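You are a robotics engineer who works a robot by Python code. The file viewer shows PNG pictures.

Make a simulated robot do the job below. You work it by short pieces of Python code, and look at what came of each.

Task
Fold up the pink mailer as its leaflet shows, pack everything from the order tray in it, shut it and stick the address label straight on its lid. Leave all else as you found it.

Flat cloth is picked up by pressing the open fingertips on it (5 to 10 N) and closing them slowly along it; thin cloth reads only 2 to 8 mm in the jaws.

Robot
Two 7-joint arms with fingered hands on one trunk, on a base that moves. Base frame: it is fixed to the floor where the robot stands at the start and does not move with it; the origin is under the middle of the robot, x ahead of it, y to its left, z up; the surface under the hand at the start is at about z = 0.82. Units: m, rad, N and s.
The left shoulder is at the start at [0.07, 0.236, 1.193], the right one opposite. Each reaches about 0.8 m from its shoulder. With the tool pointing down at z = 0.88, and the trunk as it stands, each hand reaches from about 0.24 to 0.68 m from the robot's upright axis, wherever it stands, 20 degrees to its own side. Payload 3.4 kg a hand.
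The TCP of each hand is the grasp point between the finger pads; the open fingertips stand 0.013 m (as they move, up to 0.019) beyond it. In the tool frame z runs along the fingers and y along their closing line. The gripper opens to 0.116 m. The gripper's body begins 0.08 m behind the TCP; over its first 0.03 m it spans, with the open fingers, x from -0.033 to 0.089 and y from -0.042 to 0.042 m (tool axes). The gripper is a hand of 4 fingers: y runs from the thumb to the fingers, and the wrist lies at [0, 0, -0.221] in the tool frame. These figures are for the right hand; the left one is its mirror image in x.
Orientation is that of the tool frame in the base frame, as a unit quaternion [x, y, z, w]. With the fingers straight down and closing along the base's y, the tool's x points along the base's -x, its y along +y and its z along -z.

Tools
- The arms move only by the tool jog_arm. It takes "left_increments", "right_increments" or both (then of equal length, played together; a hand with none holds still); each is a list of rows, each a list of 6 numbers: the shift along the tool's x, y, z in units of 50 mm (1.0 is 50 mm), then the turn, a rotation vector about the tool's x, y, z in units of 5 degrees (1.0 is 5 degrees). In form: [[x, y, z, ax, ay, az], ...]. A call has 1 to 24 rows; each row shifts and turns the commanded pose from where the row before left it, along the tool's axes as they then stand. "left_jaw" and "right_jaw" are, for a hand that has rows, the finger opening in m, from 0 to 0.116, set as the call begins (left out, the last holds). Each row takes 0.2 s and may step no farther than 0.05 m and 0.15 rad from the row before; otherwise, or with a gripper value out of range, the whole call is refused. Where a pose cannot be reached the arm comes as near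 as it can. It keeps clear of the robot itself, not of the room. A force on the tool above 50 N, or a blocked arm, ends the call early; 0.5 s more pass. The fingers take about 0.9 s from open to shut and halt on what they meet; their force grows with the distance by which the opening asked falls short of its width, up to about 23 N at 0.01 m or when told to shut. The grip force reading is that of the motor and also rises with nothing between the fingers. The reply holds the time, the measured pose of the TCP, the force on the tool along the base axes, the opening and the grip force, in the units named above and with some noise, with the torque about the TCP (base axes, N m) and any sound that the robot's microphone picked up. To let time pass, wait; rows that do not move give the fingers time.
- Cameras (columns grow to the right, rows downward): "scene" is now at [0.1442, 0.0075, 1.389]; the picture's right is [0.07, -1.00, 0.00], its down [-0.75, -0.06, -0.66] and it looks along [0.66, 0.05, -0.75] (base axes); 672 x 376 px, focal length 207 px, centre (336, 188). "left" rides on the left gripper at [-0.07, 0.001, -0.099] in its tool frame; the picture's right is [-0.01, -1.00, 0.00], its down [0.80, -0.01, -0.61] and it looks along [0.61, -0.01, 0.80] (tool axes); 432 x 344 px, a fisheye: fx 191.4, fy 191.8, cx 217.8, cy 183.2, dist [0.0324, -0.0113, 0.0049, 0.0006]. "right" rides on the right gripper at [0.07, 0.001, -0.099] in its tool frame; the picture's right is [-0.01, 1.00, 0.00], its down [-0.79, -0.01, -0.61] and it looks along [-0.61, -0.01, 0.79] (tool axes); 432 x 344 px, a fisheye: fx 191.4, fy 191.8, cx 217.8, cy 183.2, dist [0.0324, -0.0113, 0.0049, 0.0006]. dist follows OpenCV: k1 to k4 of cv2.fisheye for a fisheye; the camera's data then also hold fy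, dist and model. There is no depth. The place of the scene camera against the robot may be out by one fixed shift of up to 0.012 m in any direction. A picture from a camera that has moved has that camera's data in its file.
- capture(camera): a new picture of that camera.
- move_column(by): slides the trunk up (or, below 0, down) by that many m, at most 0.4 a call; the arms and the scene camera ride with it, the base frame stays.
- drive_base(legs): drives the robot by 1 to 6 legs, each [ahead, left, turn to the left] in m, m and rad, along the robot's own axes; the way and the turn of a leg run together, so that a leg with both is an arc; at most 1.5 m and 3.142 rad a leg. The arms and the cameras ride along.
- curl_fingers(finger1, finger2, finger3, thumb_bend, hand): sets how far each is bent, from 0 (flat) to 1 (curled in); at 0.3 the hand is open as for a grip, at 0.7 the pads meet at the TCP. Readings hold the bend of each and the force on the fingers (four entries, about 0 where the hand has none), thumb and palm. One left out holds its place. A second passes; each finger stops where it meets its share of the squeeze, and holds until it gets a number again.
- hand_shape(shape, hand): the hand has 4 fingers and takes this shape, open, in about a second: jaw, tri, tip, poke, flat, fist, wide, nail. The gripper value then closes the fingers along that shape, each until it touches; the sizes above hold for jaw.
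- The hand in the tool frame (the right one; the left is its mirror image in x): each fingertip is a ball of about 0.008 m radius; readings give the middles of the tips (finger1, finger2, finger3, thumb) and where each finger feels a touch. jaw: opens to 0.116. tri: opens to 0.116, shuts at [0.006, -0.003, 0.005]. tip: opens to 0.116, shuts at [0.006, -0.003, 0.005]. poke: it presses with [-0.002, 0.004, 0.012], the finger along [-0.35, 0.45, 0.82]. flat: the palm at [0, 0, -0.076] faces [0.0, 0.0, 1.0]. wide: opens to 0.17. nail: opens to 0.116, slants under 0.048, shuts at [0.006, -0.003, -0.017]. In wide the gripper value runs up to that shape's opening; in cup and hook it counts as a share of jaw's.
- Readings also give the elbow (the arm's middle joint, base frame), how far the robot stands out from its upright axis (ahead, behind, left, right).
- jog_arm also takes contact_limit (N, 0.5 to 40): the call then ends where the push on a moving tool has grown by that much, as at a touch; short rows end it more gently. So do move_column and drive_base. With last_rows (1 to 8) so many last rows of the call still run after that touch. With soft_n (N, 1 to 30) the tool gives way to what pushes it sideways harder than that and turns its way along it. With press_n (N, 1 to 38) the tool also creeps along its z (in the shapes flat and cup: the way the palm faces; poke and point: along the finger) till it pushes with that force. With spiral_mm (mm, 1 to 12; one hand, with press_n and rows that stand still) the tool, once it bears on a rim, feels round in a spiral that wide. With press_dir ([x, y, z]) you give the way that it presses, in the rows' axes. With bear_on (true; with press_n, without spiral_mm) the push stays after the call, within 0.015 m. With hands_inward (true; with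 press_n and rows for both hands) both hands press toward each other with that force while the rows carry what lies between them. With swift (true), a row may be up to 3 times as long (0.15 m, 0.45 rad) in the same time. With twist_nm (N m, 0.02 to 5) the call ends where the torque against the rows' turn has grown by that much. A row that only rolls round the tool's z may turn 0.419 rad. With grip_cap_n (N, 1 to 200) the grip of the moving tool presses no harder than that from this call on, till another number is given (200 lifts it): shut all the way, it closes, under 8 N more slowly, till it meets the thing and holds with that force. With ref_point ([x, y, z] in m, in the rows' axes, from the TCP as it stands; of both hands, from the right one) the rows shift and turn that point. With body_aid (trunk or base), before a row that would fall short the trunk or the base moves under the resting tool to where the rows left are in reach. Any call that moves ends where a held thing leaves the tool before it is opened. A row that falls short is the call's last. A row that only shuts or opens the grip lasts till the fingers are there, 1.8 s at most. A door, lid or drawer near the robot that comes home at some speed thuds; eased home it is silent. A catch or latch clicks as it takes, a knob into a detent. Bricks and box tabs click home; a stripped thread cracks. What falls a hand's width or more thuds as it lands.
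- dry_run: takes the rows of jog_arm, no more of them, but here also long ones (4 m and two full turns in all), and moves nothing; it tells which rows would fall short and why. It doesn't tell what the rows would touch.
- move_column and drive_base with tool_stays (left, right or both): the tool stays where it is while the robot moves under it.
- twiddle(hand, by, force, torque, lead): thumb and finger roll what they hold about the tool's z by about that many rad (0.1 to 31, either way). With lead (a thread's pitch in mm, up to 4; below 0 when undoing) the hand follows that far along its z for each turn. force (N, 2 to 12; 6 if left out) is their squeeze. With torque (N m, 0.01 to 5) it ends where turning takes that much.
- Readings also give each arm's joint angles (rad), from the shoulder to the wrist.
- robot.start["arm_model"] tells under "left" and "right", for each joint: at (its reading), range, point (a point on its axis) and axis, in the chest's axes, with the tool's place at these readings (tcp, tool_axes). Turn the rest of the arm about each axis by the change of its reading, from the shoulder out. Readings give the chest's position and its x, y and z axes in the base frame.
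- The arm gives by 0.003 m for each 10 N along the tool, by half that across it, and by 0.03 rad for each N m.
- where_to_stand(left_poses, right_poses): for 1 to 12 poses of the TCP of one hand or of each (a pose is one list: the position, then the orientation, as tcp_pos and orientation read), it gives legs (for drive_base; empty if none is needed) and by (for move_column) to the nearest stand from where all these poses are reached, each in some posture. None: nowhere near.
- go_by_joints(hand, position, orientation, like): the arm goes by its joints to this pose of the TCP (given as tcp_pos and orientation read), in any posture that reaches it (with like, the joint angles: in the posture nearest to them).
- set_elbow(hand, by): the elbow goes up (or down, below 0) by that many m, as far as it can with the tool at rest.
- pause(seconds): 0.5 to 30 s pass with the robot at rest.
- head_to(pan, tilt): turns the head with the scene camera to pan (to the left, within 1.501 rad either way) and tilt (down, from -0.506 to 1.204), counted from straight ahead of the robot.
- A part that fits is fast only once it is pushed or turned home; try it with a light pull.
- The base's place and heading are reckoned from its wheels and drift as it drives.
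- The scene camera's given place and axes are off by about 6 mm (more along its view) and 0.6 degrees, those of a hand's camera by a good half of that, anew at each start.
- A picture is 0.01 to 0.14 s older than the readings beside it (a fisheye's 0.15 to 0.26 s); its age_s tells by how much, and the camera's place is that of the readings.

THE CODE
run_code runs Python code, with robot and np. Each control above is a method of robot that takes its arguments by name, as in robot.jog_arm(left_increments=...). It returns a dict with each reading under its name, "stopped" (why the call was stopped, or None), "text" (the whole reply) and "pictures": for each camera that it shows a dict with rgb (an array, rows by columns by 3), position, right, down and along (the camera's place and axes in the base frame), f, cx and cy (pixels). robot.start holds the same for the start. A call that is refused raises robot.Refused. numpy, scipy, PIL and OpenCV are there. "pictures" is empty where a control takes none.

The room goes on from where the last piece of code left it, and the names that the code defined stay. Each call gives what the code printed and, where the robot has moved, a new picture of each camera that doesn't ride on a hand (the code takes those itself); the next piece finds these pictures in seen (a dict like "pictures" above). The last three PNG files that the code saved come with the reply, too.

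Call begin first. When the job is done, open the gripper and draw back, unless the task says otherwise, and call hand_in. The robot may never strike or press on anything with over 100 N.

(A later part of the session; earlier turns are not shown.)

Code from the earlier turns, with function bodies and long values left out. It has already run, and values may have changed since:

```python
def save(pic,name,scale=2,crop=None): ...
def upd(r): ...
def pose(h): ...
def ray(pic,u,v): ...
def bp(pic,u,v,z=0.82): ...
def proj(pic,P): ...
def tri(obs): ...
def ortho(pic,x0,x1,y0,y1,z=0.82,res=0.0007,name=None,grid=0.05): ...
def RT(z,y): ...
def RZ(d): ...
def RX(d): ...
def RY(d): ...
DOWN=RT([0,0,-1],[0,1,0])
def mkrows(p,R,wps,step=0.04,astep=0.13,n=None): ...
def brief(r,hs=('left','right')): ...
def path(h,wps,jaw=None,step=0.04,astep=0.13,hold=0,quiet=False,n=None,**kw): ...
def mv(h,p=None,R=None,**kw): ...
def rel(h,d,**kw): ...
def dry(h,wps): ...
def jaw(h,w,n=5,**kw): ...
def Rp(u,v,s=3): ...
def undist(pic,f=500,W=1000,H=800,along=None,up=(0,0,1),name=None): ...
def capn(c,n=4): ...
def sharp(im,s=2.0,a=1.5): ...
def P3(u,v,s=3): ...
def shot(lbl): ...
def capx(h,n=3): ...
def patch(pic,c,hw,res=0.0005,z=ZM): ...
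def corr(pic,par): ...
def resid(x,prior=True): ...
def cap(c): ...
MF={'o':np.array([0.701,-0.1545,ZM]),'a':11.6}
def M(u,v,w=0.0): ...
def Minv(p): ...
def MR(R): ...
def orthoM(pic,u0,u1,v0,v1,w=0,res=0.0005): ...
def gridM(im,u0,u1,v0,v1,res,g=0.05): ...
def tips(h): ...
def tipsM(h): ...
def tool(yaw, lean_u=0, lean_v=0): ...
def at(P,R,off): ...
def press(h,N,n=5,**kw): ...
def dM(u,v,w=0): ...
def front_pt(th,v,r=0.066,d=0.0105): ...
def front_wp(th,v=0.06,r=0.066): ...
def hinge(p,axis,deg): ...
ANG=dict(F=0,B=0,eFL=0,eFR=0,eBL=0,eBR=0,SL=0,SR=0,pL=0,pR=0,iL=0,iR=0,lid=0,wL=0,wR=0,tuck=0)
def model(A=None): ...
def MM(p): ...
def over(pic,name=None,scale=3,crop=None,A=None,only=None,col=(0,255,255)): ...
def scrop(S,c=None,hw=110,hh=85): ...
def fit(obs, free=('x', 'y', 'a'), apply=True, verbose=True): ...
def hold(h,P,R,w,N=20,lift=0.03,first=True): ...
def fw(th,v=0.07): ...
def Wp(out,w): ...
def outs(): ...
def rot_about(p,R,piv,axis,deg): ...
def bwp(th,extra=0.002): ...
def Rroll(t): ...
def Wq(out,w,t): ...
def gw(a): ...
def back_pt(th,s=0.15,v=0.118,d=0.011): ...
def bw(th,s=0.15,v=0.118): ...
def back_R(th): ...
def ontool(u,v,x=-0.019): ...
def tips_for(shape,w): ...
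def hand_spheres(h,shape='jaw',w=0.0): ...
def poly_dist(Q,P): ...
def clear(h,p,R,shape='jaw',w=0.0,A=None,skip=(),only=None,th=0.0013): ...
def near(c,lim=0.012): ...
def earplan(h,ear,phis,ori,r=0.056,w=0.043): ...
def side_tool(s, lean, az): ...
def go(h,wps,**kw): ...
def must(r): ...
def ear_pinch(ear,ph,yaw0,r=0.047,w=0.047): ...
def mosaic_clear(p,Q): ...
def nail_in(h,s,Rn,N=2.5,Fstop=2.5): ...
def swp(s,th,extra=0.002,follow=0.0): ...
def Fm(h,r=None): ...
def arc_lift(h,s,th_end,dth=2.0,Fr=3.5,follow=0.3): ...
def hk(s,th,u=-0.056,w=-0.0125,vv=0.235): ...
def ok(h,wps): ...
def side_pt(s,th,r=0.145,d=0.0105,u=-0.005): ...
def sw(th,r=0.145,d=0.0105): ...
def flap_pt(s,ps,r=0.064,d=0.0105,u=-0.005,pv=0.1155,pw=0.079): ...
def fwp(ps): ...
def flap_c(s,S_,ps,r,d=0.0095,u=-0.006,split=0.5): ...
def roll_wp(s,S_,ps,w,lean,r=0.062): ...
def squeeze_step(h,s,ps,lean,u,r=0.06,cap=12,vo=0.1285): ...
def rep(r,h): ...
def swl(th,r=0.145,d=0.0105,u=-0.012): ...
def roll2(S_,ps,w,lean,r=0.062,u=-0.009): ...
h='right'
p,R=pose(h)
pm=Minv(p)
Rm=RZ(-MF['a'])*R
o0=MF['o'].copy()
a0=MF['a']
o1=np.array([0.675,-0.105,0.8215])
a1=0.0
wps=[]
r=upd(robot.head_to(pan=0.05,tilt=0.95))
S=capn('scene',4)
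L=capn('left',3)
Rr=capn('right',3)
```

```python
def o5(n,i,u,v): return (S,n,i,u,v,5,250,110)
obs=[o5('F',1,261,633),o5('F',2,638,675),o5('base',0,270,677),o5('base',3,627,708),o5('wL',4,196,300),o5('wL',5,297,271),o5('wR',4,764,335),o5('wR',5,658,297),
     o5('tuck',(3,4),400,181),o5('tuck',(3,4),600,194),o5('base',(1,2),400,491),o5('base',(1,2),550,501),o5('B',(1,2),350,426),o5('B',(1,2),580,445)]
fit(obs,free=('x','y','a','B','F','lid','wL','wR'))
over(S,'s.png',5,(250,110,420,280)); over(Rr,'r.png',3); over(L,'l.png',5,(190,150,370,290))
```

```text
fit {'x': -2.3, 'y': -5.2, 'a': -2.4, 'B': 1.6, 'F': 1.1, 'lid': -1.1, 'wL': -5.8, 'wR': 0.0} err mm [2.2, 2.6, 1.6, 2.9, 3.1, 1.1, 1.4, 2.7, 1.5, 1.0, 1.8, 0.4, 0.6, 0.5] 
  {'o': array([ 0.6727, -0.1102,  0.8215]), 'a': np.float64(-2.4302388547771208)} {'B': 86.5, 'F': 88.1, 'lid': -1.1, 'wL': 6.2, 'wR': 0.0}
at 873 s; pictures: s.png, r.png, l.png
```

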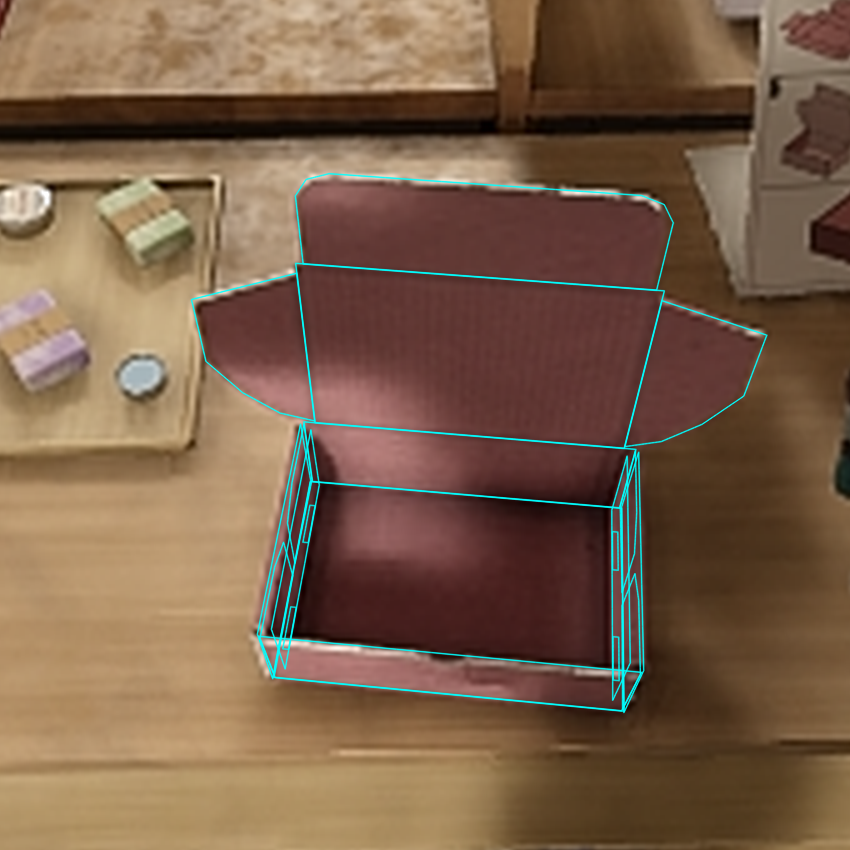

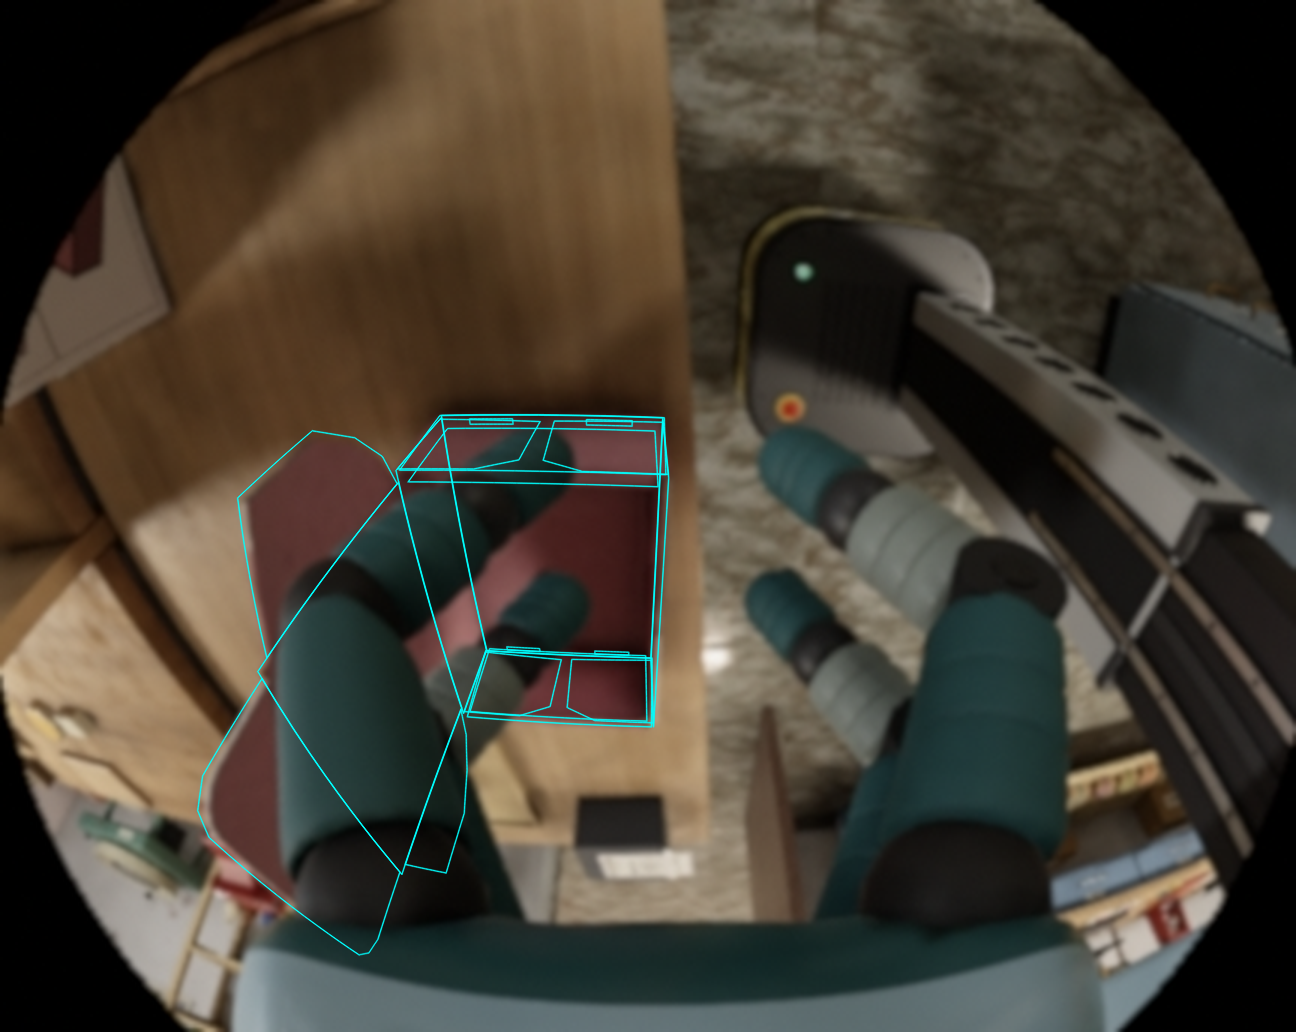

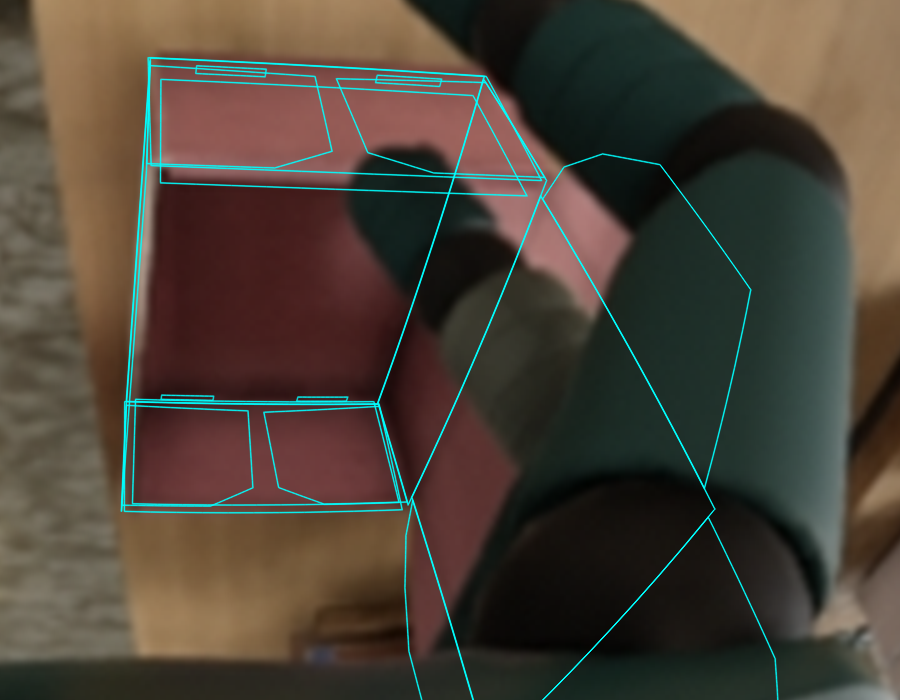

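```python
MF['a']=-2.1; MF['o']=np.array([0.6735,-0.1092,0.8215])
def lidT(A=None):
    A={**ANG,**(A or {})}
    return hinge([.077,0,0],[0,-1,0],A['B'])@hinge([.152,0,0],[0,-1,0],A['lid'])
def LP(s_,v,b,A=None):
    return MM((lidT(A)@np.array([0.152+s_,v,b,1.]))[:3])
def LD(s_,v,b,A=None): return LP(s_,v,b,A)-LP(0,0,0,A)
def wing_pinch(sd,th,r=0.039,s_=0.119,A=None):
    t=np.radians(th); p=LP(s_,sd*(0.1085+r*np.cos(t)),r*np.sin(t),A)
    y=LD(0,-sd*np.sin(t),np.cos(t),A)
    return (p,RT(LD(-1,0,0,A),y))
for h,sd,k in (('left',1,'wL'),('right',-1,'wR')):
    for th in (0,30,60,80,95):
        p,Q=wing_pinch(sd,th); print(h,th,Minv(p).round(3),[x for x in clear(h,p,Q,'jaw',0.003,A={k:th},skip=(k,)).items()][:3])
    p,Q=wing_pinch(sd,ANG[k]); print(' open',list(clear(h,p,Q,'jaw',0.03).items())[:3])
    wps=[(p+LD(0.06,0,0),Q),(p,Q)]+[wing_pinch(sd,th) for th in (20,40,60,80,88,95)]
    rows=mkrows(*pose(h),wps,step=10,astep=10); print(robot.dry_run(**{h+'_increments':rows})['text'][:400])
```

```text
left 0 [0.091 0.148 0.193] [('tuck', (0.0083, 'block')), ('lid', (0.0128, 'tip')), ('SL', (0.1035, 'tip'))]
left 30 [0.072 0.142 0.195] [('tuck', (0.0085, 'block')), ('lid', (0.0128, 'tip')), ('SL', (0.1036, 'tip'))]
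left 60 [0.057 0.128 0.196] [('tuck', (0.0083, 'body')), ('lid', (0.0128, 'tip')), ('SL', (0.1035, 'tip'))]
left 80 [0.053 0.115 0.197] [('tuck', (0.0062, 'body')), ('lid', (0.012, 'tip')), ('SL', (0.1037, 'tip'))]
left 95 [0.052 0.105 0.197] [('tuck', (0.0021, 'body')), ('lid', (0.0046, 'dist')), ('SL', (0.1039, 'tip'))]
 open [('tuck', (0.0083, 'block')), ('wL', (0.0137, 'tip')), ('lid', (0.0212, 'tip'))]
every row is in reach
left fingertips at the last pose, as now bent (base frame): [[0.711, -0.044, 1.017], [0.748, -0.043, 1.014], [0.744, 0.033, 1.014], [0.706, 0.031, 1.016]]
right 0 [ 0.091 -0.148  0.193] [('tuck', (0.0083, 'block')), ('lid', (0.0128, 'tip')), ('SR', (0.1035, 'tip'))]
right 30 [ 0.072 -0.142  0.195] [('tuck', (0.0085, 'block')), ('lid', (0.0128, 'tip')), ('SR', (0.1036, 'tip'))]
right 60 [ 0.057 -0.128  0.196] [('tuck', (0.0083, 'body')), ('lid', (0.0128, 'tip')), ('SR', (0.1035, 'tip'))]
right 80 [ 0.053 -0.115  0.197] [('tuck', (0.0062, 'body')), ('lid', (0.012, 'tip')), ('SR', (0.1037, 'tip'))]
right 95 [ 0.052 -0.105  0.197] [('tuck', (0.0021, 'body')), ('lid', (0.0046, 'dist')), ('SR', (0.1039, 'tip'))]
 open [('tuck', (0.0083, 'block')), ('wR', (0.0137, 'tip')), ('lid', (0.0212, 'tip'))]
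every row is in reach
right fingertips at the last pose, as now bent (base frame): [[0.707, -0.187, 1.014], [0.744, -0.192, 1.011], [0.738, -0.243, 1.013], [0.7, -0.239, 1.015]]
at 873 s; pictures: scene
```

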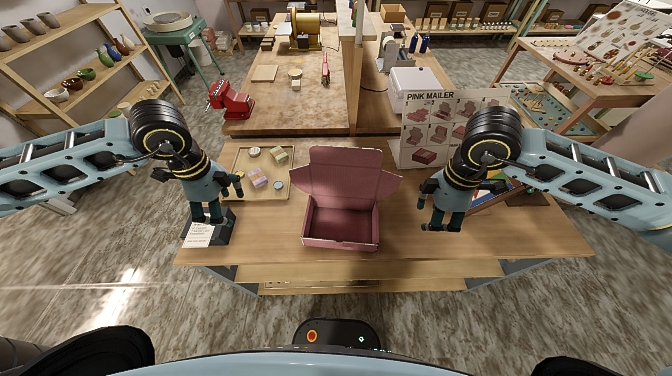

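```python
r=go('right',[(M(-0.02,-0.05,0.20),tool(90)),(M(-0.003,-0.05,0.12),tool(90))],jaw=0.055,quiet=True)
r=hold('right',M(-0.003,-0.05,0.005),tool(90),0.055,N=26,first=False)
h='left'
p,Q=wing_pinch(1,ANG['wL'])
r=go(h,[(p+LD(0.06,0.03,0.02),Q),(p+LD(0.035,0,0),Q)],jaw=0.034,quiet=True,hold=2); rep(r,h)
L=capn('left',3); over(L,'l.png',3)
```

```text
t=879.5 
 R p=[ 0.6694 -0.1587  0.8363] z=[ 0.  0. -1.] y=[-1.    0.04 -0.  ] F=[-1.9 -3.5 26.1] w=0.0555 gf=0.1 ff=[8.0, 6.2, 0.2, 0.1, 11.5, 0.0]
  >> right joints allow a turn about the tool's z of: [2.269, -4.189]
[[-0.0376 -0.0684  0.0104]
 [-0.0381 -0.0311  0.0112]
 [ 0.0332 -0.0311  0.0112]
 [ 0.0325 -0.069   0.0102]]
[0.091  0.1472 0.2308] F [ 0.7 -0.1 -0.3] w 0.0334 [0.0, 0.0, 0.1, 0.0, 0.1, 0.0] tips v,w [0.1633 0.1256 0.1315 0.1689] [0.2279 0.2283 0.2235 0.2235]
at 882 s; pictures: scene, l.png
```

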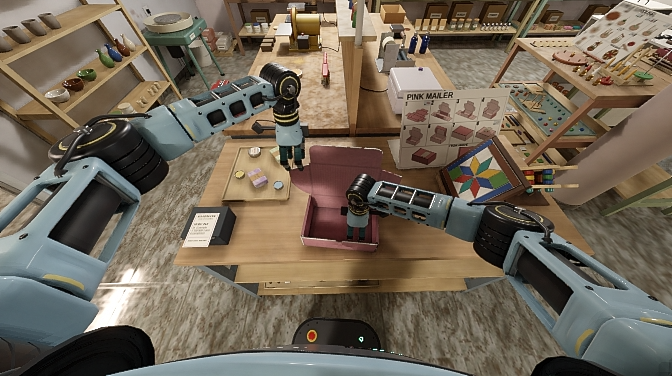

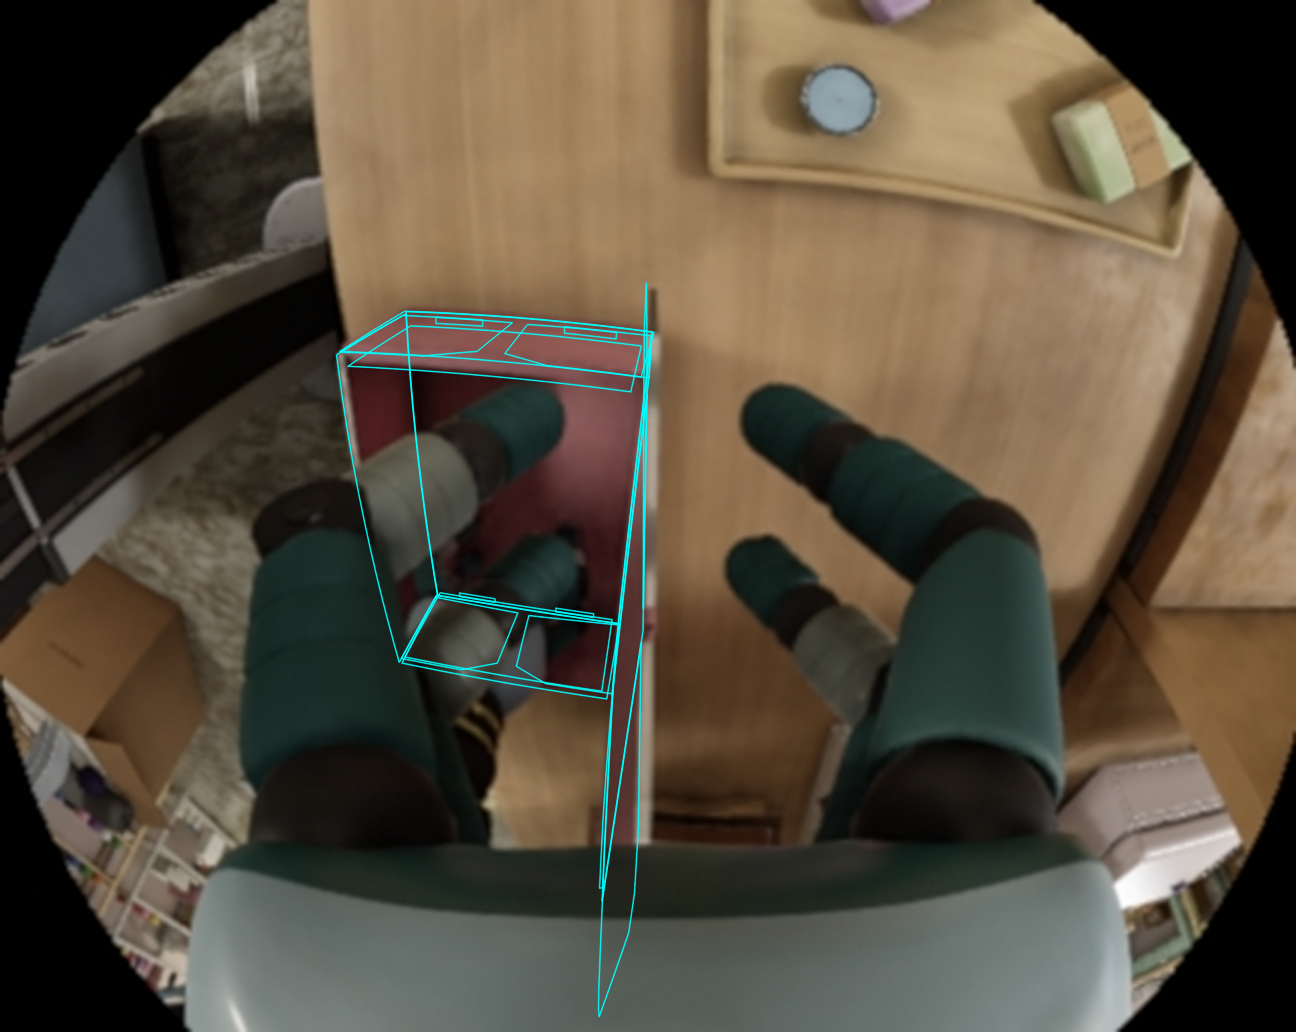

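```python
h='left'
r=go(h,[wing_pinch(1,ANG['wL'])],quiet=True,step=0.008,contact_limit=3); rep(r,h)
assert not r['stopped']
r=jaw(h,0.0,n=6,grip_cap_n=22)
for th in (20,35,50,65,80,93):
    r=path(h,[wing_pinch(1,th)],n=4,hold=2,quiet=True); print(th,r[h+'_moment'],end=' '); rep(r,h)
    if np.linalg.norm(Fm(h))>12: break
ANG['wL']=th; L=capn('left',2); over(L,'l.png',2); S=capn('scene',2); over(S,'s.png',5,(250,100,420,270))
```

```text
[0.0876 0.1471 0.1943] F [ 0.  -0.5 -0.1] w 0.0334 [0.1, 0.1, 0.0, 0.0, 0.1, 0.0] tips v,w [0.1629 0.1252 0.1317 0.169 ] [0.1914 0.1917 0.187  0.187 ] 
t=887.1 
 L p=[0.7662 0.0339 1.0146] z=[-0.08 -0.   -1.  ] y=[-0.99 -0.07  0.08] F=[-0.4 -0.6  0. ] w=0.0000 gf=21.7 ff=[20.5, 19.6, 18.5, 0.0, 21.6, 0.0]
  >> left joints allow a turn about the tool's z of: [3.84, -2.094]
20 [-0.08, -0.02, -0.15] [0.0781 0.1443 0.1941] F [ 0.3 -1.3 -0.7] w 0.0 [19.6, 20.9, 17.9, 0.0, 22.2, 0.0] tips v,w [0.1595 0.1245 0.1279 0.165 ] [0.191  0.191  0.1887 0.1903] 
35 [-0.07, 0.03, -0.17] [0.0695 0.1419 0.1949] F [ 0.7 -3.6 -1.5] w 0.0 [19.4, 21.8, 17.1, 0.0, 23.0, 0.0] tips v,w [0.1531 0.123  0.1291 0.1617] [0.1921 0.1914 0.1892 0.1915] 
50 [-0.09, 0.02, -0.09] [0.061  0.1336 0.1968] F [ 1.1 -1.  -3.1] w 0.0 [19.7, 20.5, 18.4, 0.0, 22.3, 0.0] tips v,w [0.14   0.1168 0.1252 0.1509] [0.1942 0.1929 0.1908 0.1938] 
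65 [-0.03, -0.03, 0.01] [0.0558 0.1249 0.1975] F [ 1.   1.5 -6. ] w 0.0 [20.2, 19.1, 20.4, 0.0, 21.9, 0.0] tips v,w [0.1262 0.1112 0.1221 0.1387] [0.195  0.1933 0.1926 0.1948] 
80 [-0.03, 0.01, -0.01] [0.0527 0.1158 0.1975] F [ 0.9  1.5 -3.8] w 0.0 [20.5, 20.1, 20.3, 0.1, 22.0, 0.0] tips v,w [0.1117 0.1063 0.1167 0.1249] [0.1949 0.1931 0.1917 0.195 ] 
93 [-0.04, 0.02, -0.03] [0.0518 0.1055 0.1972] F [ 0.5  1.3 -0.8] w 0.0 [20.7, 20.4, 20.3, 0.0, 22.2, 0.0] tips v,w [0.0971 0.1    0.1107 0.1103] [0.1945 0.1927 0.1915 0.1949]
at 897 s; pictures: scene, l.png, s.png
```

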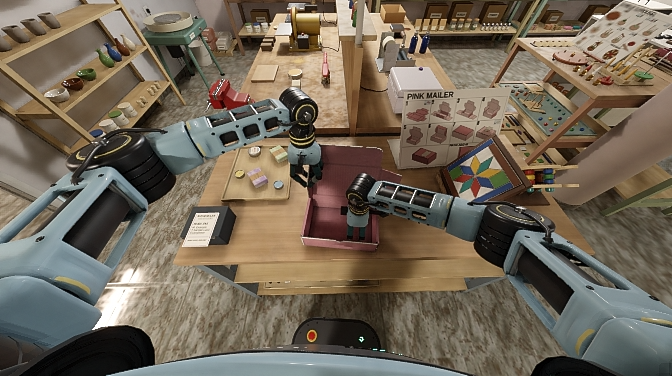

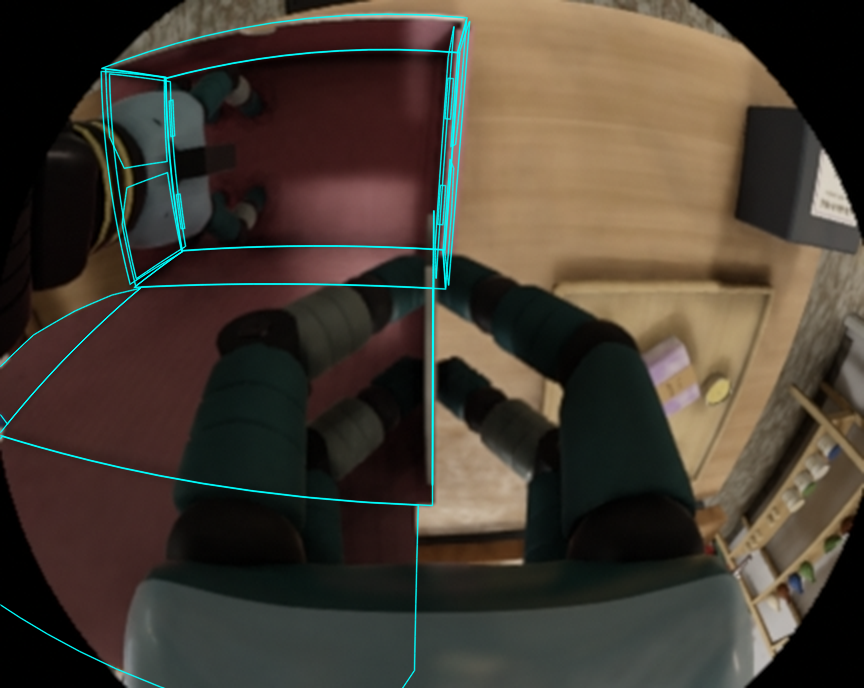

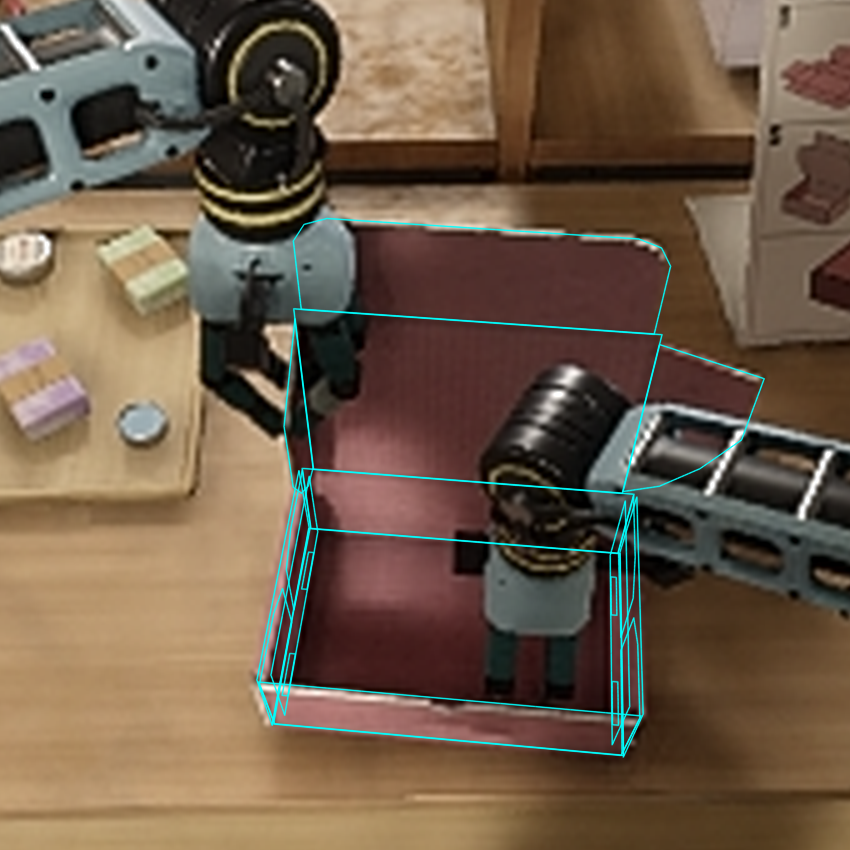

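```python
h='left'
for th in (75,63):
    r=path(h,[wing_pinch(1,th)],n=4,hold=2,quiet=True); print(th,r[h+'_moment'],end=' '); rep(r,h)
r=jaw(h,0.036,n=5,grip_cap_n=200)
p,Q=pose(h); r=mv(h,p+LD(0.05,0.005,0.005),Q,quiet=True,step=0.015,hold=2); rep(r,h)
ANG['wL']=62; L=capn('left',3); over(L,'l.png',3)
```

```text
75 [-0.01, 0.02, -0.05] [0.0532 0.119  0.1957] F [-0.7  0.1  1.4] w 0.0 [21.4, 21.2, 20.2, 0.0, 22.5, 0.0] tips v,w [0.1168 0.1079 0.1181 0.1298] [0.1932 0.1914 0.1899 0.1931] 
63 [-0.03, 0.01, -0.02] [0.0558 0.1253 0.1965] F [-0.9 -0.9  1.8] w 0.0 [21.7, 21.5, 20.1, 0.1, 22.3, 0.0] tips v,w [0.1272 0.1112 0.1204 0.1395] [0.1939 0.1925 0.1908 0.1937] 
t=902.1 
 L p=[0.7339 0.0143 1.0175] z=[-0.08  0.   -1.  ] y=[-0.48 -0.88  0.04] F=[-0.3 -0.3  0.2] w=0.0363 gf=0.0 ff=[0.0, 0.0, 0.1, 0.0, 0.0, 0.0]
  >> left joints allow a turn about the tool's z of: [4.887, -1.047]
[0.055  0.1317 0.2454] F [0.4 1.2 0. ] w 0.0363 [0.0, 0.0, 0.0, 0.0, 0.0, 0.1] tips v,w [0.1167 0.0999 0.1471 0.1639] [0.2429 0.2401 0.2387 0.2405]
at 904 s; pictures: scene, l.png
```

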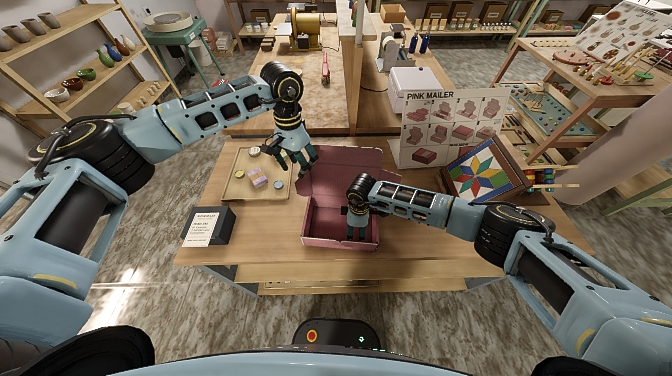

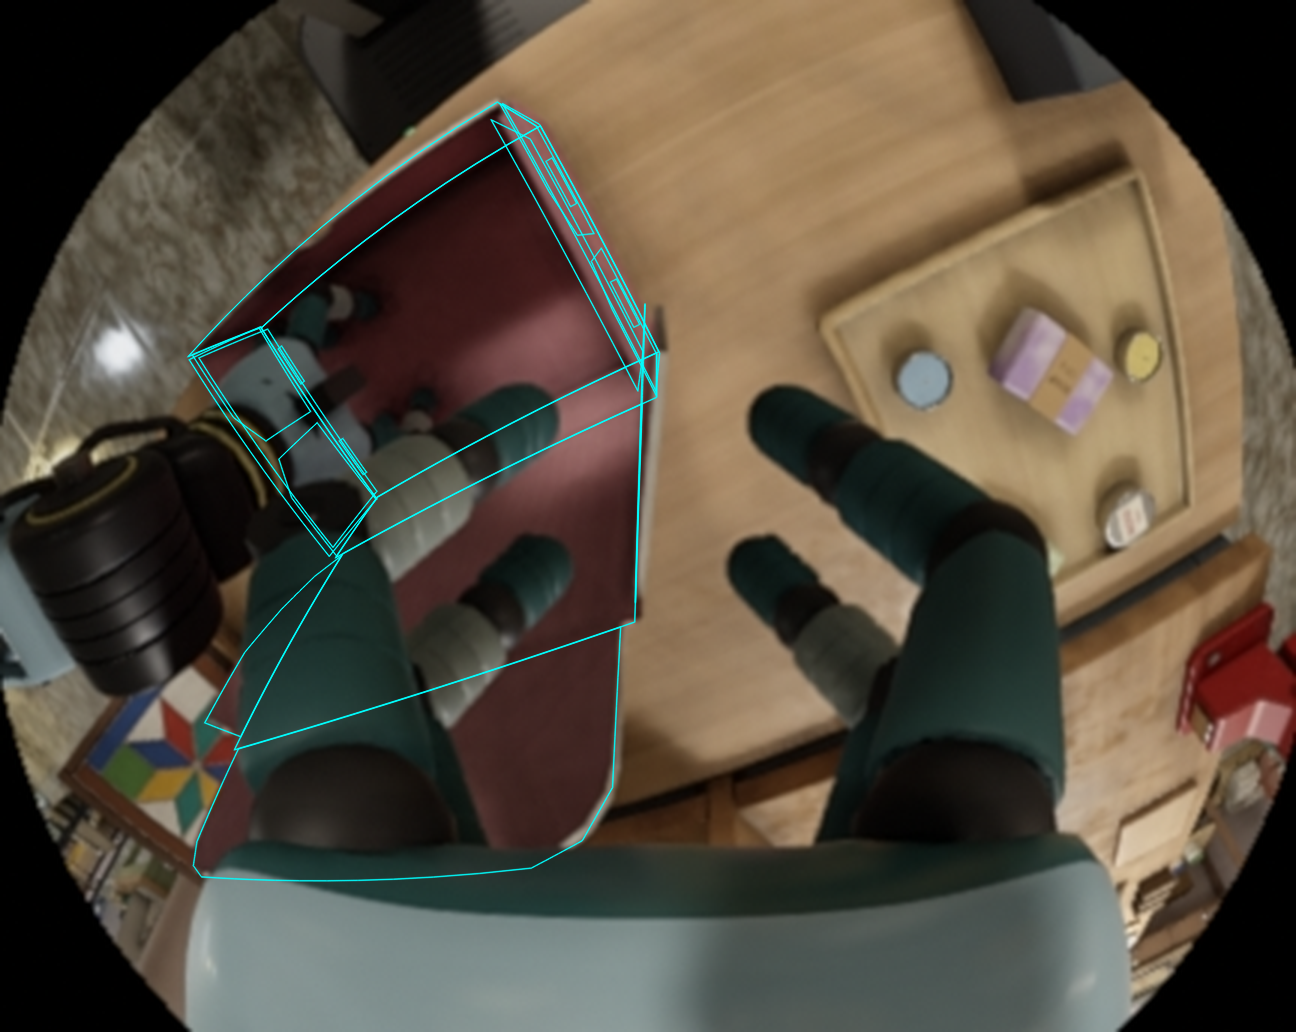

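```python
ANG['wL']=59
r=mv('right',M(-0.008,-0.05,0.13),tool(90),quiet=True)
p,Q=wing_pinch(-1,ANG['wR'])
r=go('right',[(M(-0.02,-0.15,0.20),tool(90)),(p+LD(0.06,-0.03,0.03),Q)],jaw=0.034,quiet=True); rep(r,'right')
r=go('left',[(M(-0.02,0.12,0.25),tool(110)),(M(-0.03,0.05,0.20),tool(90)),(M(-0.005,0.045,0.12),tool(90))],jaw=0.055,quiet=True)
print(list(clear('left',M(-0.005,0.045,0.014),tool(90),'jaw',0.055).items())[:5])
r=hold('left',M(-0.005,0.045,0.005),tool(90),0.055,N=26,first=False)
h='right'
r=go(h,[(p+LD(0.035,0,0),Q)],quiet=True,hold=2); rep(r,h)
Rr=capn('right',3); over(Rr,'r.png',3)
```

```text
[ 0.0621 -0.1783  0.2562] F [-0.1  0.2  0.2] w 0.0333 [0.0, 0.0, 0.0, 0.1, 0.0, 0.0] tips v,w [-0.1981 -0.1582 -0.1589 -0.1978] [0.2532 0.2553 0.2497 0.2496] 
[('base', (-0.0003, 'tip')), ('F', (0.0107, 'dist')), ('SL', (0.0187, 'cam')), ('iL', (0.0193, 'cam')), ('B', (0.022, 'dist'))]
t=914.8 
 L p=[ 0.6717 -0.0639  0.837 ] z=[ 0. -0. -1.] y=[-1.    0.03 -0.  ] F=[-2.1  3.4 26.3] w=0.0549 gf=0.1 ff=[9.3, 8.4, 5.6, 0.0, 3.1, 0.1]
  >> left joints allow a turn about the tool's z of: [4.189, -2.269]
[[-0.0402  0.0644  0.0117]
 [-0.0395  0.0269  0.0116]
 [ 0.032   0.0265  0.012 ]
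 [ 0.0324  0.0635  0.0111]]
[ 0.0939 -0.1464  0.2282] F [-0.2 -0.2  0.3] w 0.0333 [0.0, 0.0, 0.0, 0.0, 0.1, 0.1] tips v,w [-0.1661 -0.1261 -0.127  -0.1659] [0.2253 0.2271 0.2216 0.2217]
at 917 s; pictures: scene, r.png
```

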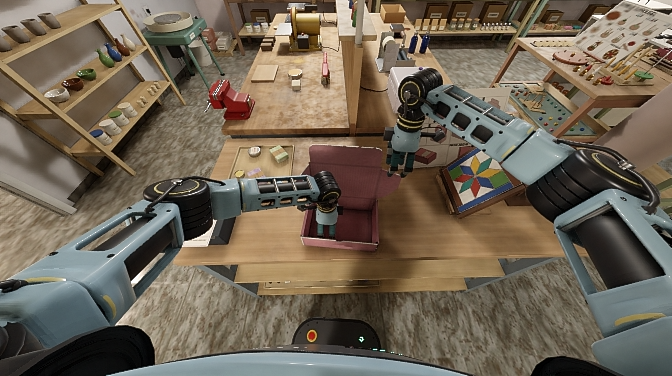

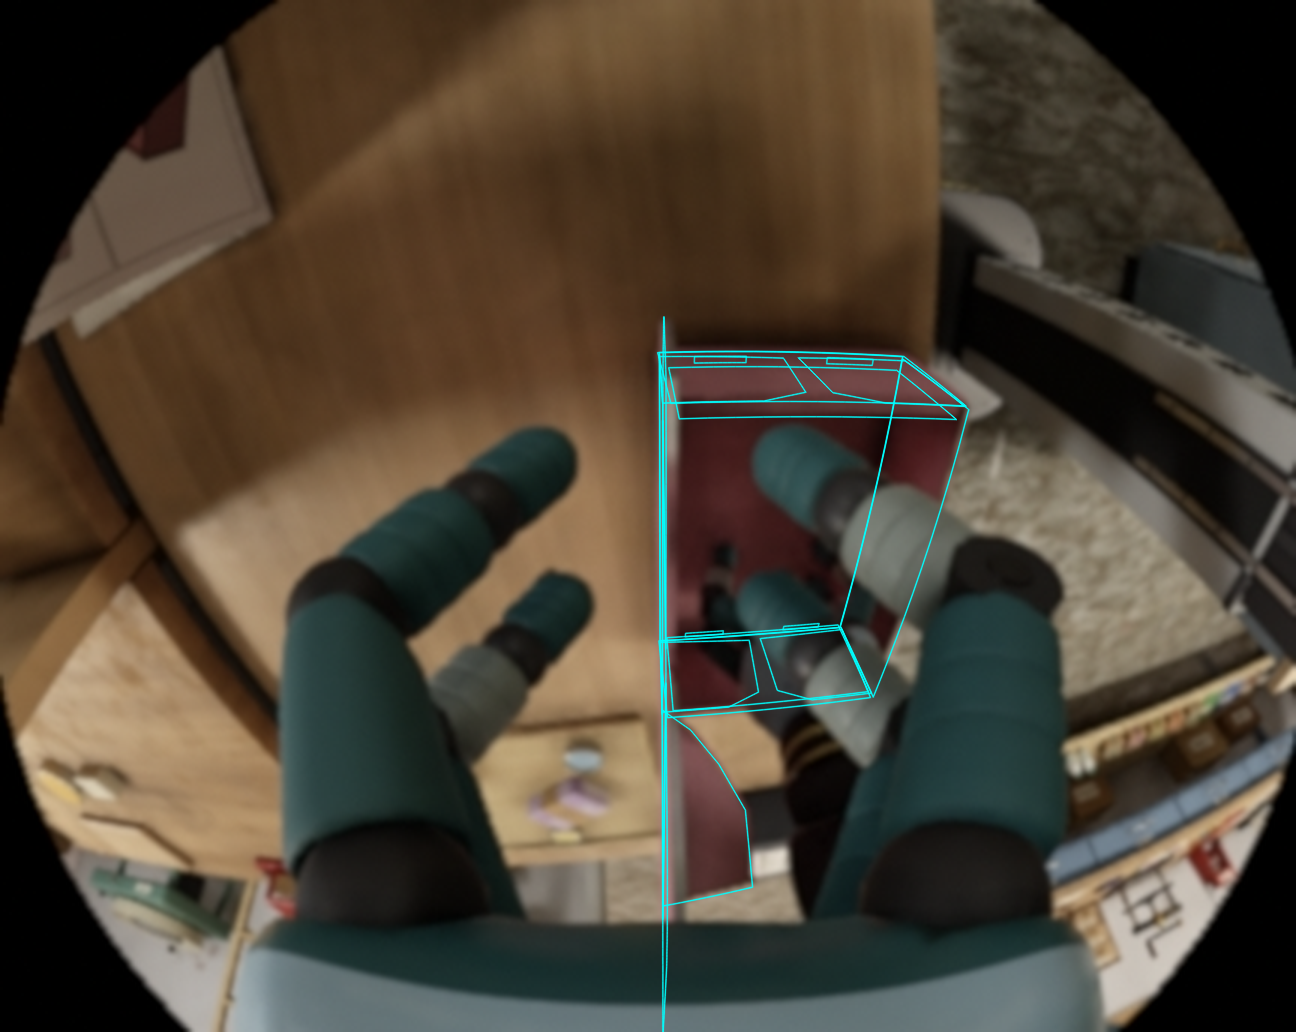

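```python
h='right'
r=go(h,[wing_pinch(-1,0)],quiet=True,step=0.008,contact_limit=3); rep(r,h)
assert not r['stopped']
r=jaw(h,0.0,n=6,grip_cap_n=20)
for th in (15,30,48,65,80,93):
    r=path(h,[wing_pinch(-1,th)],n=4,hold=2,quiet=True); print(th,r[h+'_moment'],end=' '); rep(r,h)
    assert np.linalg.norm(Fm(h))<14
ANG['wR']=93; Rr=capn('right',2); over(Rr,'r1.png',2)
for th in (75,61):
    r=path(h,[wing_pinch(-1,th)],n=4,hold=2,quiet=True); print(th,r[h+'_moment'],end=' '); rep(r,h)
r=jaw(h,0.036,n=5,grip_cap_n=200)
p,Q=pose(h); r=mv(h,p+LD(0.05,-0.005,0.005),Q,quiet=True,step=0.015,hold=2); rep(r,h)
ANG['wR']=59; Rr=capn('right',3); over(Rr,'r.png',3)
```

```text
[ 0.0918 -0.1488  0.1942] F [-0.1  0.2 -0.6] w 0.0333 [0.0, 0.0, 0.0, 0.0, 0.0, 0.0] tips v,w [-0.1685 -0.1286 -0.1295 -0.1684] [0.1913 0.1931 0.1876 0.1877] 
t=921.7 
 R p=[ 0.7597 -0.2617  1.0128] z=[-0.08  0.   -1.  ] y=[-1.    0.04  0.08] F=[-1.1  0.7  0.3] w=0.0001 gf=19.9 ff=[19.0, 16.9, 16.4, 0.0, 19.4, 0.1]
  >> right joints allow a turn about the tool's z of: [2.269, -3.665]
15 [-0.09, 0.01, 0.07] [ 0.081  -0.1472  0.1949] F [ 0.6 -1.4 -3.3] w 0.0001 [18.3, 16.9, 15.7, 0.0, 20.3, 0.1] tips v,w [-0.1634 -0.1265 -0.1301 -0.1665] [0.1903 0.1918 0.1905 0.1912] 
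30 [-0.08, 0.04, 0.04] [ 0.0731 -0.1426  0.1938] F [ 0.6 -3.  -2.7] w 0.0001 [18.0, 16.2, 16.9, 0.0, 19.8, 0.1] tips v,w [-0.1547 -0.1217 -0.1287 -0.1619] [0.1896 0.1902 0.189  0.1891] 
48 [-0.03, 0.0, -0.02] [ 0.0607 -0.1322  0.1962] F [ 0.7 -2.7 -7.1] w 0.0001 [18.1, 15.8, 17.1, 0.1, 19.6, 0.1] tips v,w [-0.1383 -0.1129 -0.1232 -0.1491] [0.1921 0.1921 0.1912 0.1919] 
65 [-0.03, 0.17, 0.1] [ 0.0562 -0.1255  0.1977] F [ 0.8  1.8 -9. ] w 0.0001 [18.1, 16.9, 14.6, 0.0, 20.4, 0.0] tips v,w [-0.1256 -0.1094 -0.1219 -0.1388] [0.194  0.1932 0.1923 0.1938] 
80 [0.01, 0.15, 0.03] [ 0.053  -0.1155  0.1975] F [ 0.  -0.7 -7. ] w 0.0001 [18.6, 16.4, 15.7, 0.0, 20.3, 0.1] tips v,w [-0.1101 -0.1036 -0.1172 -0.1245] [0.1934 0.1928 0.1923 0.1938] 
93 [0.0, 0.08, 0.0] [ 0.0519 -0.1059  0.1963] F [ 0.6 -1.7 -6.2] w 0.0001 [18.8, 16.4, 16.9, 0.0, 20.1, 0.0] tips v,w [-0.0962 -0.0979 -0.1117 -0.1108] [0.1923 0.1913 0.1911 0.1928] 
75 [-0.01, 0.09, 0.0] [ 0.0544 -0.1176  0.1956] F [ 0.4 -0.4 -6.4] w 0.0001 [19.3, 16.8, 16.7, 0.0, 20.0, 0.0] tips v,w [-0.1138 -0.1043 -0.1177 -0.1279] [0.1917 0.1909 0.1903 0.1919] 
61 [-0.02, 0.01, -0.04] [ 0.0549 -0.1285  0.1966] F [ 1.7 -0.4 -9.2] w 0.0001 [19.3, 15.9, 17.4, 0.1, 19.2, 0.0] tips v,w [-0.13   -0.1115 -0.1236 -0.1428] [0.1927 0.1921 0.1914 0.1927] 
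t=936.9 
 R p=[ 0.7234 -0.238   1.0182] z=[-0.08 -0.   -1.  ] y=[-0.45  0.89  0.03] F=[-0.5  0.  -0.9] w=0.0373 gf=0.0 ff=[0.0, 0.1, 0.1, 0.0, 0.0, 0.0]
  >> right joints allow a turn about the tool's z of: [1.047, -4.887]
[ 0.0557 -0.1333  0.247 ] F [-1.   0.3  0.2] w 0.0373 [0.0, 0.1, 0.0, 0.0, 0.1, 0.1] tips v,w [-0.1194 -0.1014 -0.1471 -0.1659] [0.2443 0.2422 0.241  0.2418]
at 938 s; pictures: scene, r1.png, r.png
```

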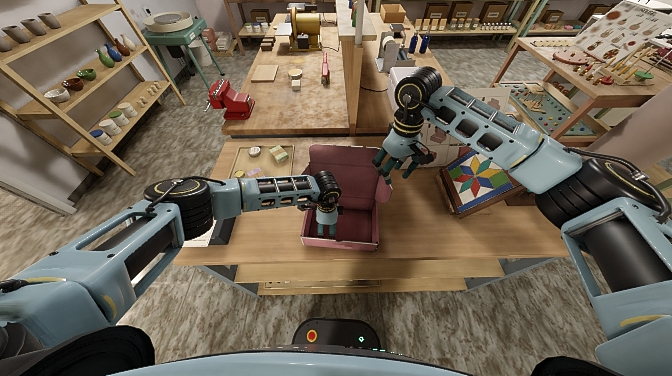

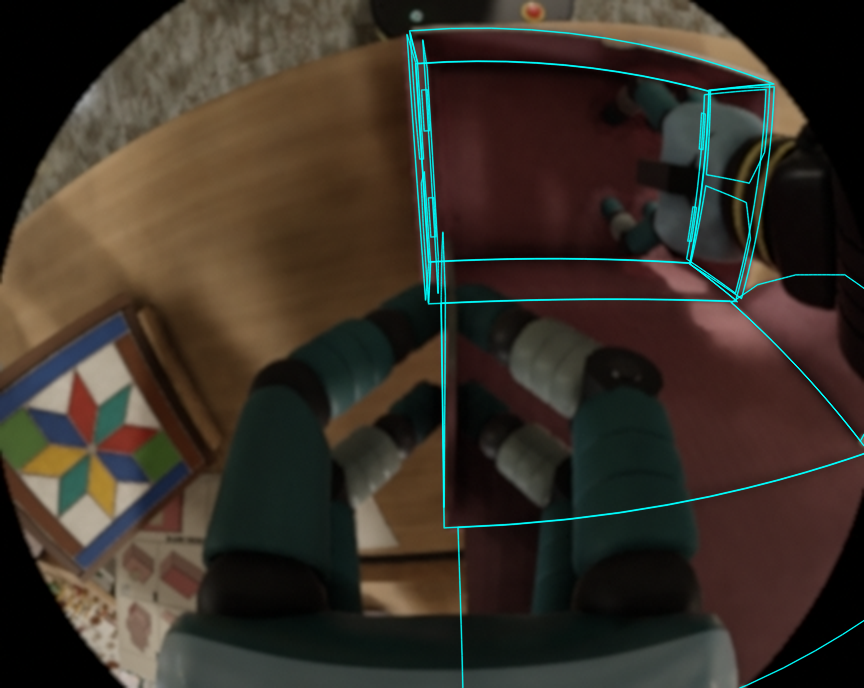

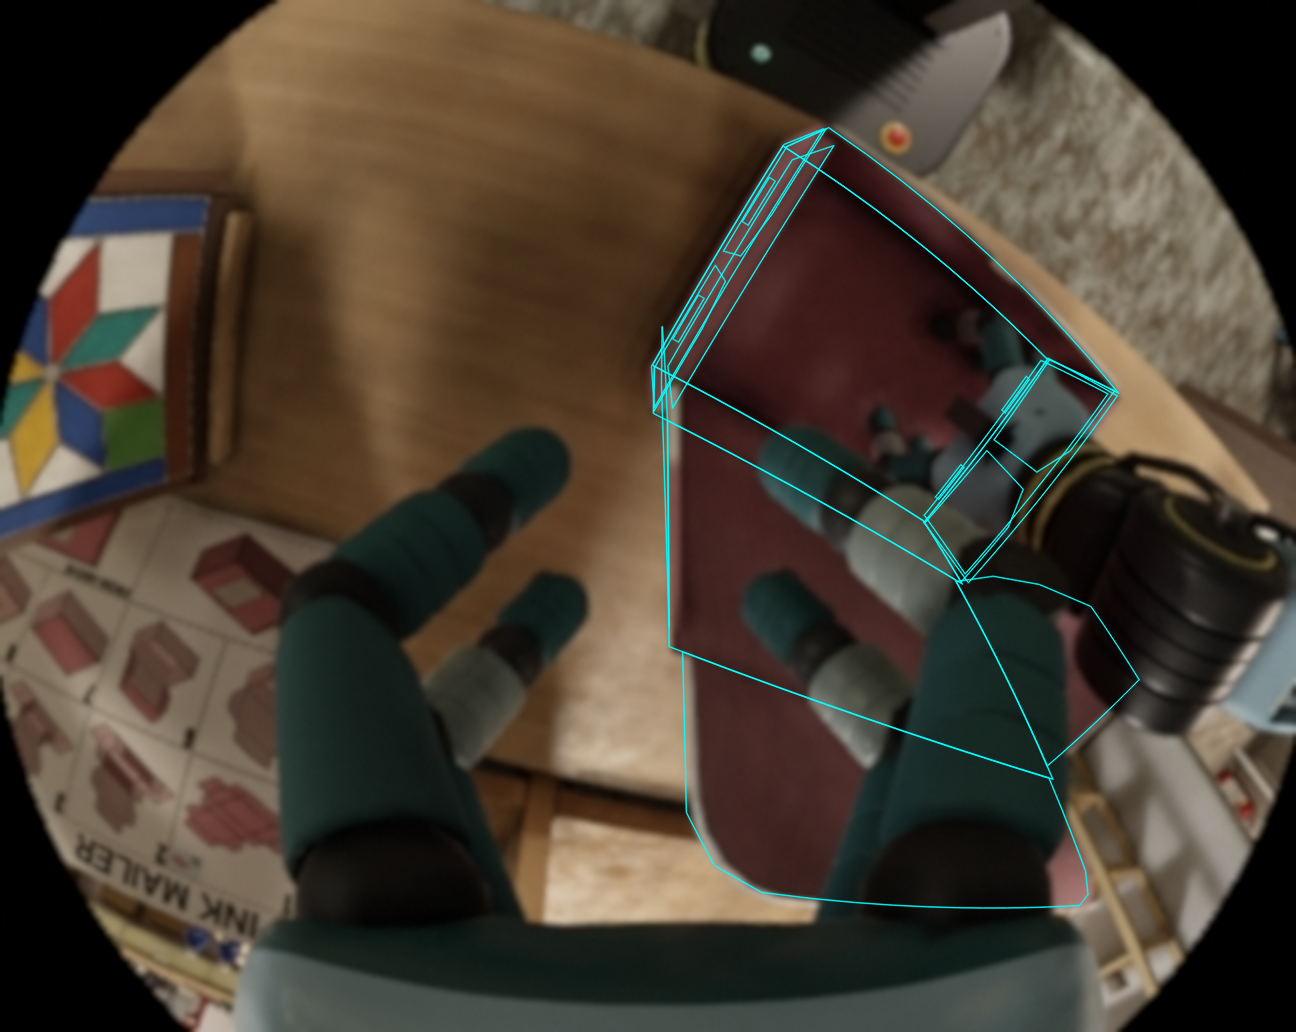

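```python
def tuck_pinch(th,lean,r=0.042,v=-0.066,A=None):
    t=np.radians(th); l=np.radians(lean)
    c=LP(0.152+r*np.cos(t),v,r*np.sin(t),A)
    Q=RT(LD(-np.cos(l),0,-np.sin(l),A),LD(-np.sin(l),0,np.cos(l),A))
    return (at(c,Q,[0,0,0.005]),Q)
tseq=[(0,0),(5,14),(20,30),(35,45),(50,60),(65,74),(80,87),(92,97),(101,104)]
for th,ln in tseq:
    p,Q=tuck_pinch(th,ln); print(th,ln,Minv(p).round(3),'wrist',Minv(p+Q.apply([0,0,-0.221])).round(3),list(clear('right',p,Q,'jaw',0.003,A={'tuck':th},skip=('tuck',)).items())[:3])
Ph,Qh=M(-0.030,0.048,0.014),tool(0,3,-6)
print(list(clear('left',Ph,Qh,'jaw',0.0,A={'tuck':100}).items())[:6],Minv(Ph+Qh.apply([0,0,-0.221])).round(3))
p,Q=tuck_pinch(0,0)
wps=[(M(0.06,-0.13,0.34),tool(60)),(p+LD(0.06,0,0),Q)]+[tuck_pinch(*q) for q in tseq]
print(robot.dry_run(right_increments=mkrows(*pose('right'),wps,step=10,astep=10))['text'][:500])
```

```text
0 0 [ 0.097 -0.066  0.273] wrist [ 0.115 -0.066  0.494] [('lid', (0.0338, 'tip')), ('wR', (0.0468, 'tip')), ('wL', (0.1543, 'tip'))]
5 14 [ 0.093 -0.066  0.273] wrist [ 0.056 -0.066  0.491] [('lid', (0.0323, 'tip')), ('wR', (0.0453, 'tip')), ('wL', (0.1538, 'tip'))]
20 30 [ 0.08  -0.066  0.271] wrist [-0.014 -0.066  0.471] [('lid', (0.0321, 'tip')), ('wR', (0.0444, 'tip')), ('wL', (0.1535, 'tip'))]
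35 45 [ 0.069 -0.066  0.266] wrist [-0.074 -0.066  0.435] [('lid', (0.0321, 'tip')), ('wR', (0.0433, 'tip')), ('wL', (0.1532, 'tip'))]
50 60 [ 0.06  -0.066  0.259] wrist [-0.122 -0.066  0.384] [('lid', (0.0321, 'tip')), ('wR', (0.041, 'tip')), ('wL', (0.1528, 'tip'))]
65 74 [ 0.053 -0.066  0.249] wrist [-0.154 -0.066  0.327] [('lid', (0.0323, 'tip')), ('wR', (0.0378, 'tip')), ('iR', (0.1395, 'dist'))]
80 87 [ 0.048 -0.066  0.238] wrist [-0.171 -0.066  0.267] [('lid', (0.0326, 'tip')), ('wR', (0.0344, 'tip')), ('iR', (0.1199, 'dist'))]
92 97 [ 0.047 -0.066  0.228] wrist [-0.174 -0.066  0.219] [('lid', (0.0315, 'tip')), ('wR', (0.0321, 'tip')), ('F', (0.102, 'body'))]
101 104 [ 0.047 -0.066  0.221] wrist [-0.171 -0.066  0.185] [('lid', (0.0296, 'tip')), ('wR', (0.0309, 'tip')), ('F', (0.0813, 'body'))]
[('base', (-0.0021, 'tip')), ('tuck', (0.0126, 'wrist')), ('iL', (0.0126, 'dist')), ('F', (0.0148, 'prox')), ('eFL', (0.0191, 'dist')), ('SL', (0.0206, 'dist'))] [-0.042  0.071  0.233]
right hand would fall short: row 10, 11 (row 10: joint 3, 5 at its end (1 is at the shoulder); short by 0.011 m and 0.175 rad; another posture of the arm reaches the last pose; with body_aid the robot looks for a place from which the rows are in reach)
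right fingertips at the last pose, as now bent (base frame): [[0.725, -0.196, 1.018], [0.726, -0.158, 1.018], [0.717, -0.157, 1.069], [0.717, -0.195, 1.07]]
at 938 s; pictures: scene
```

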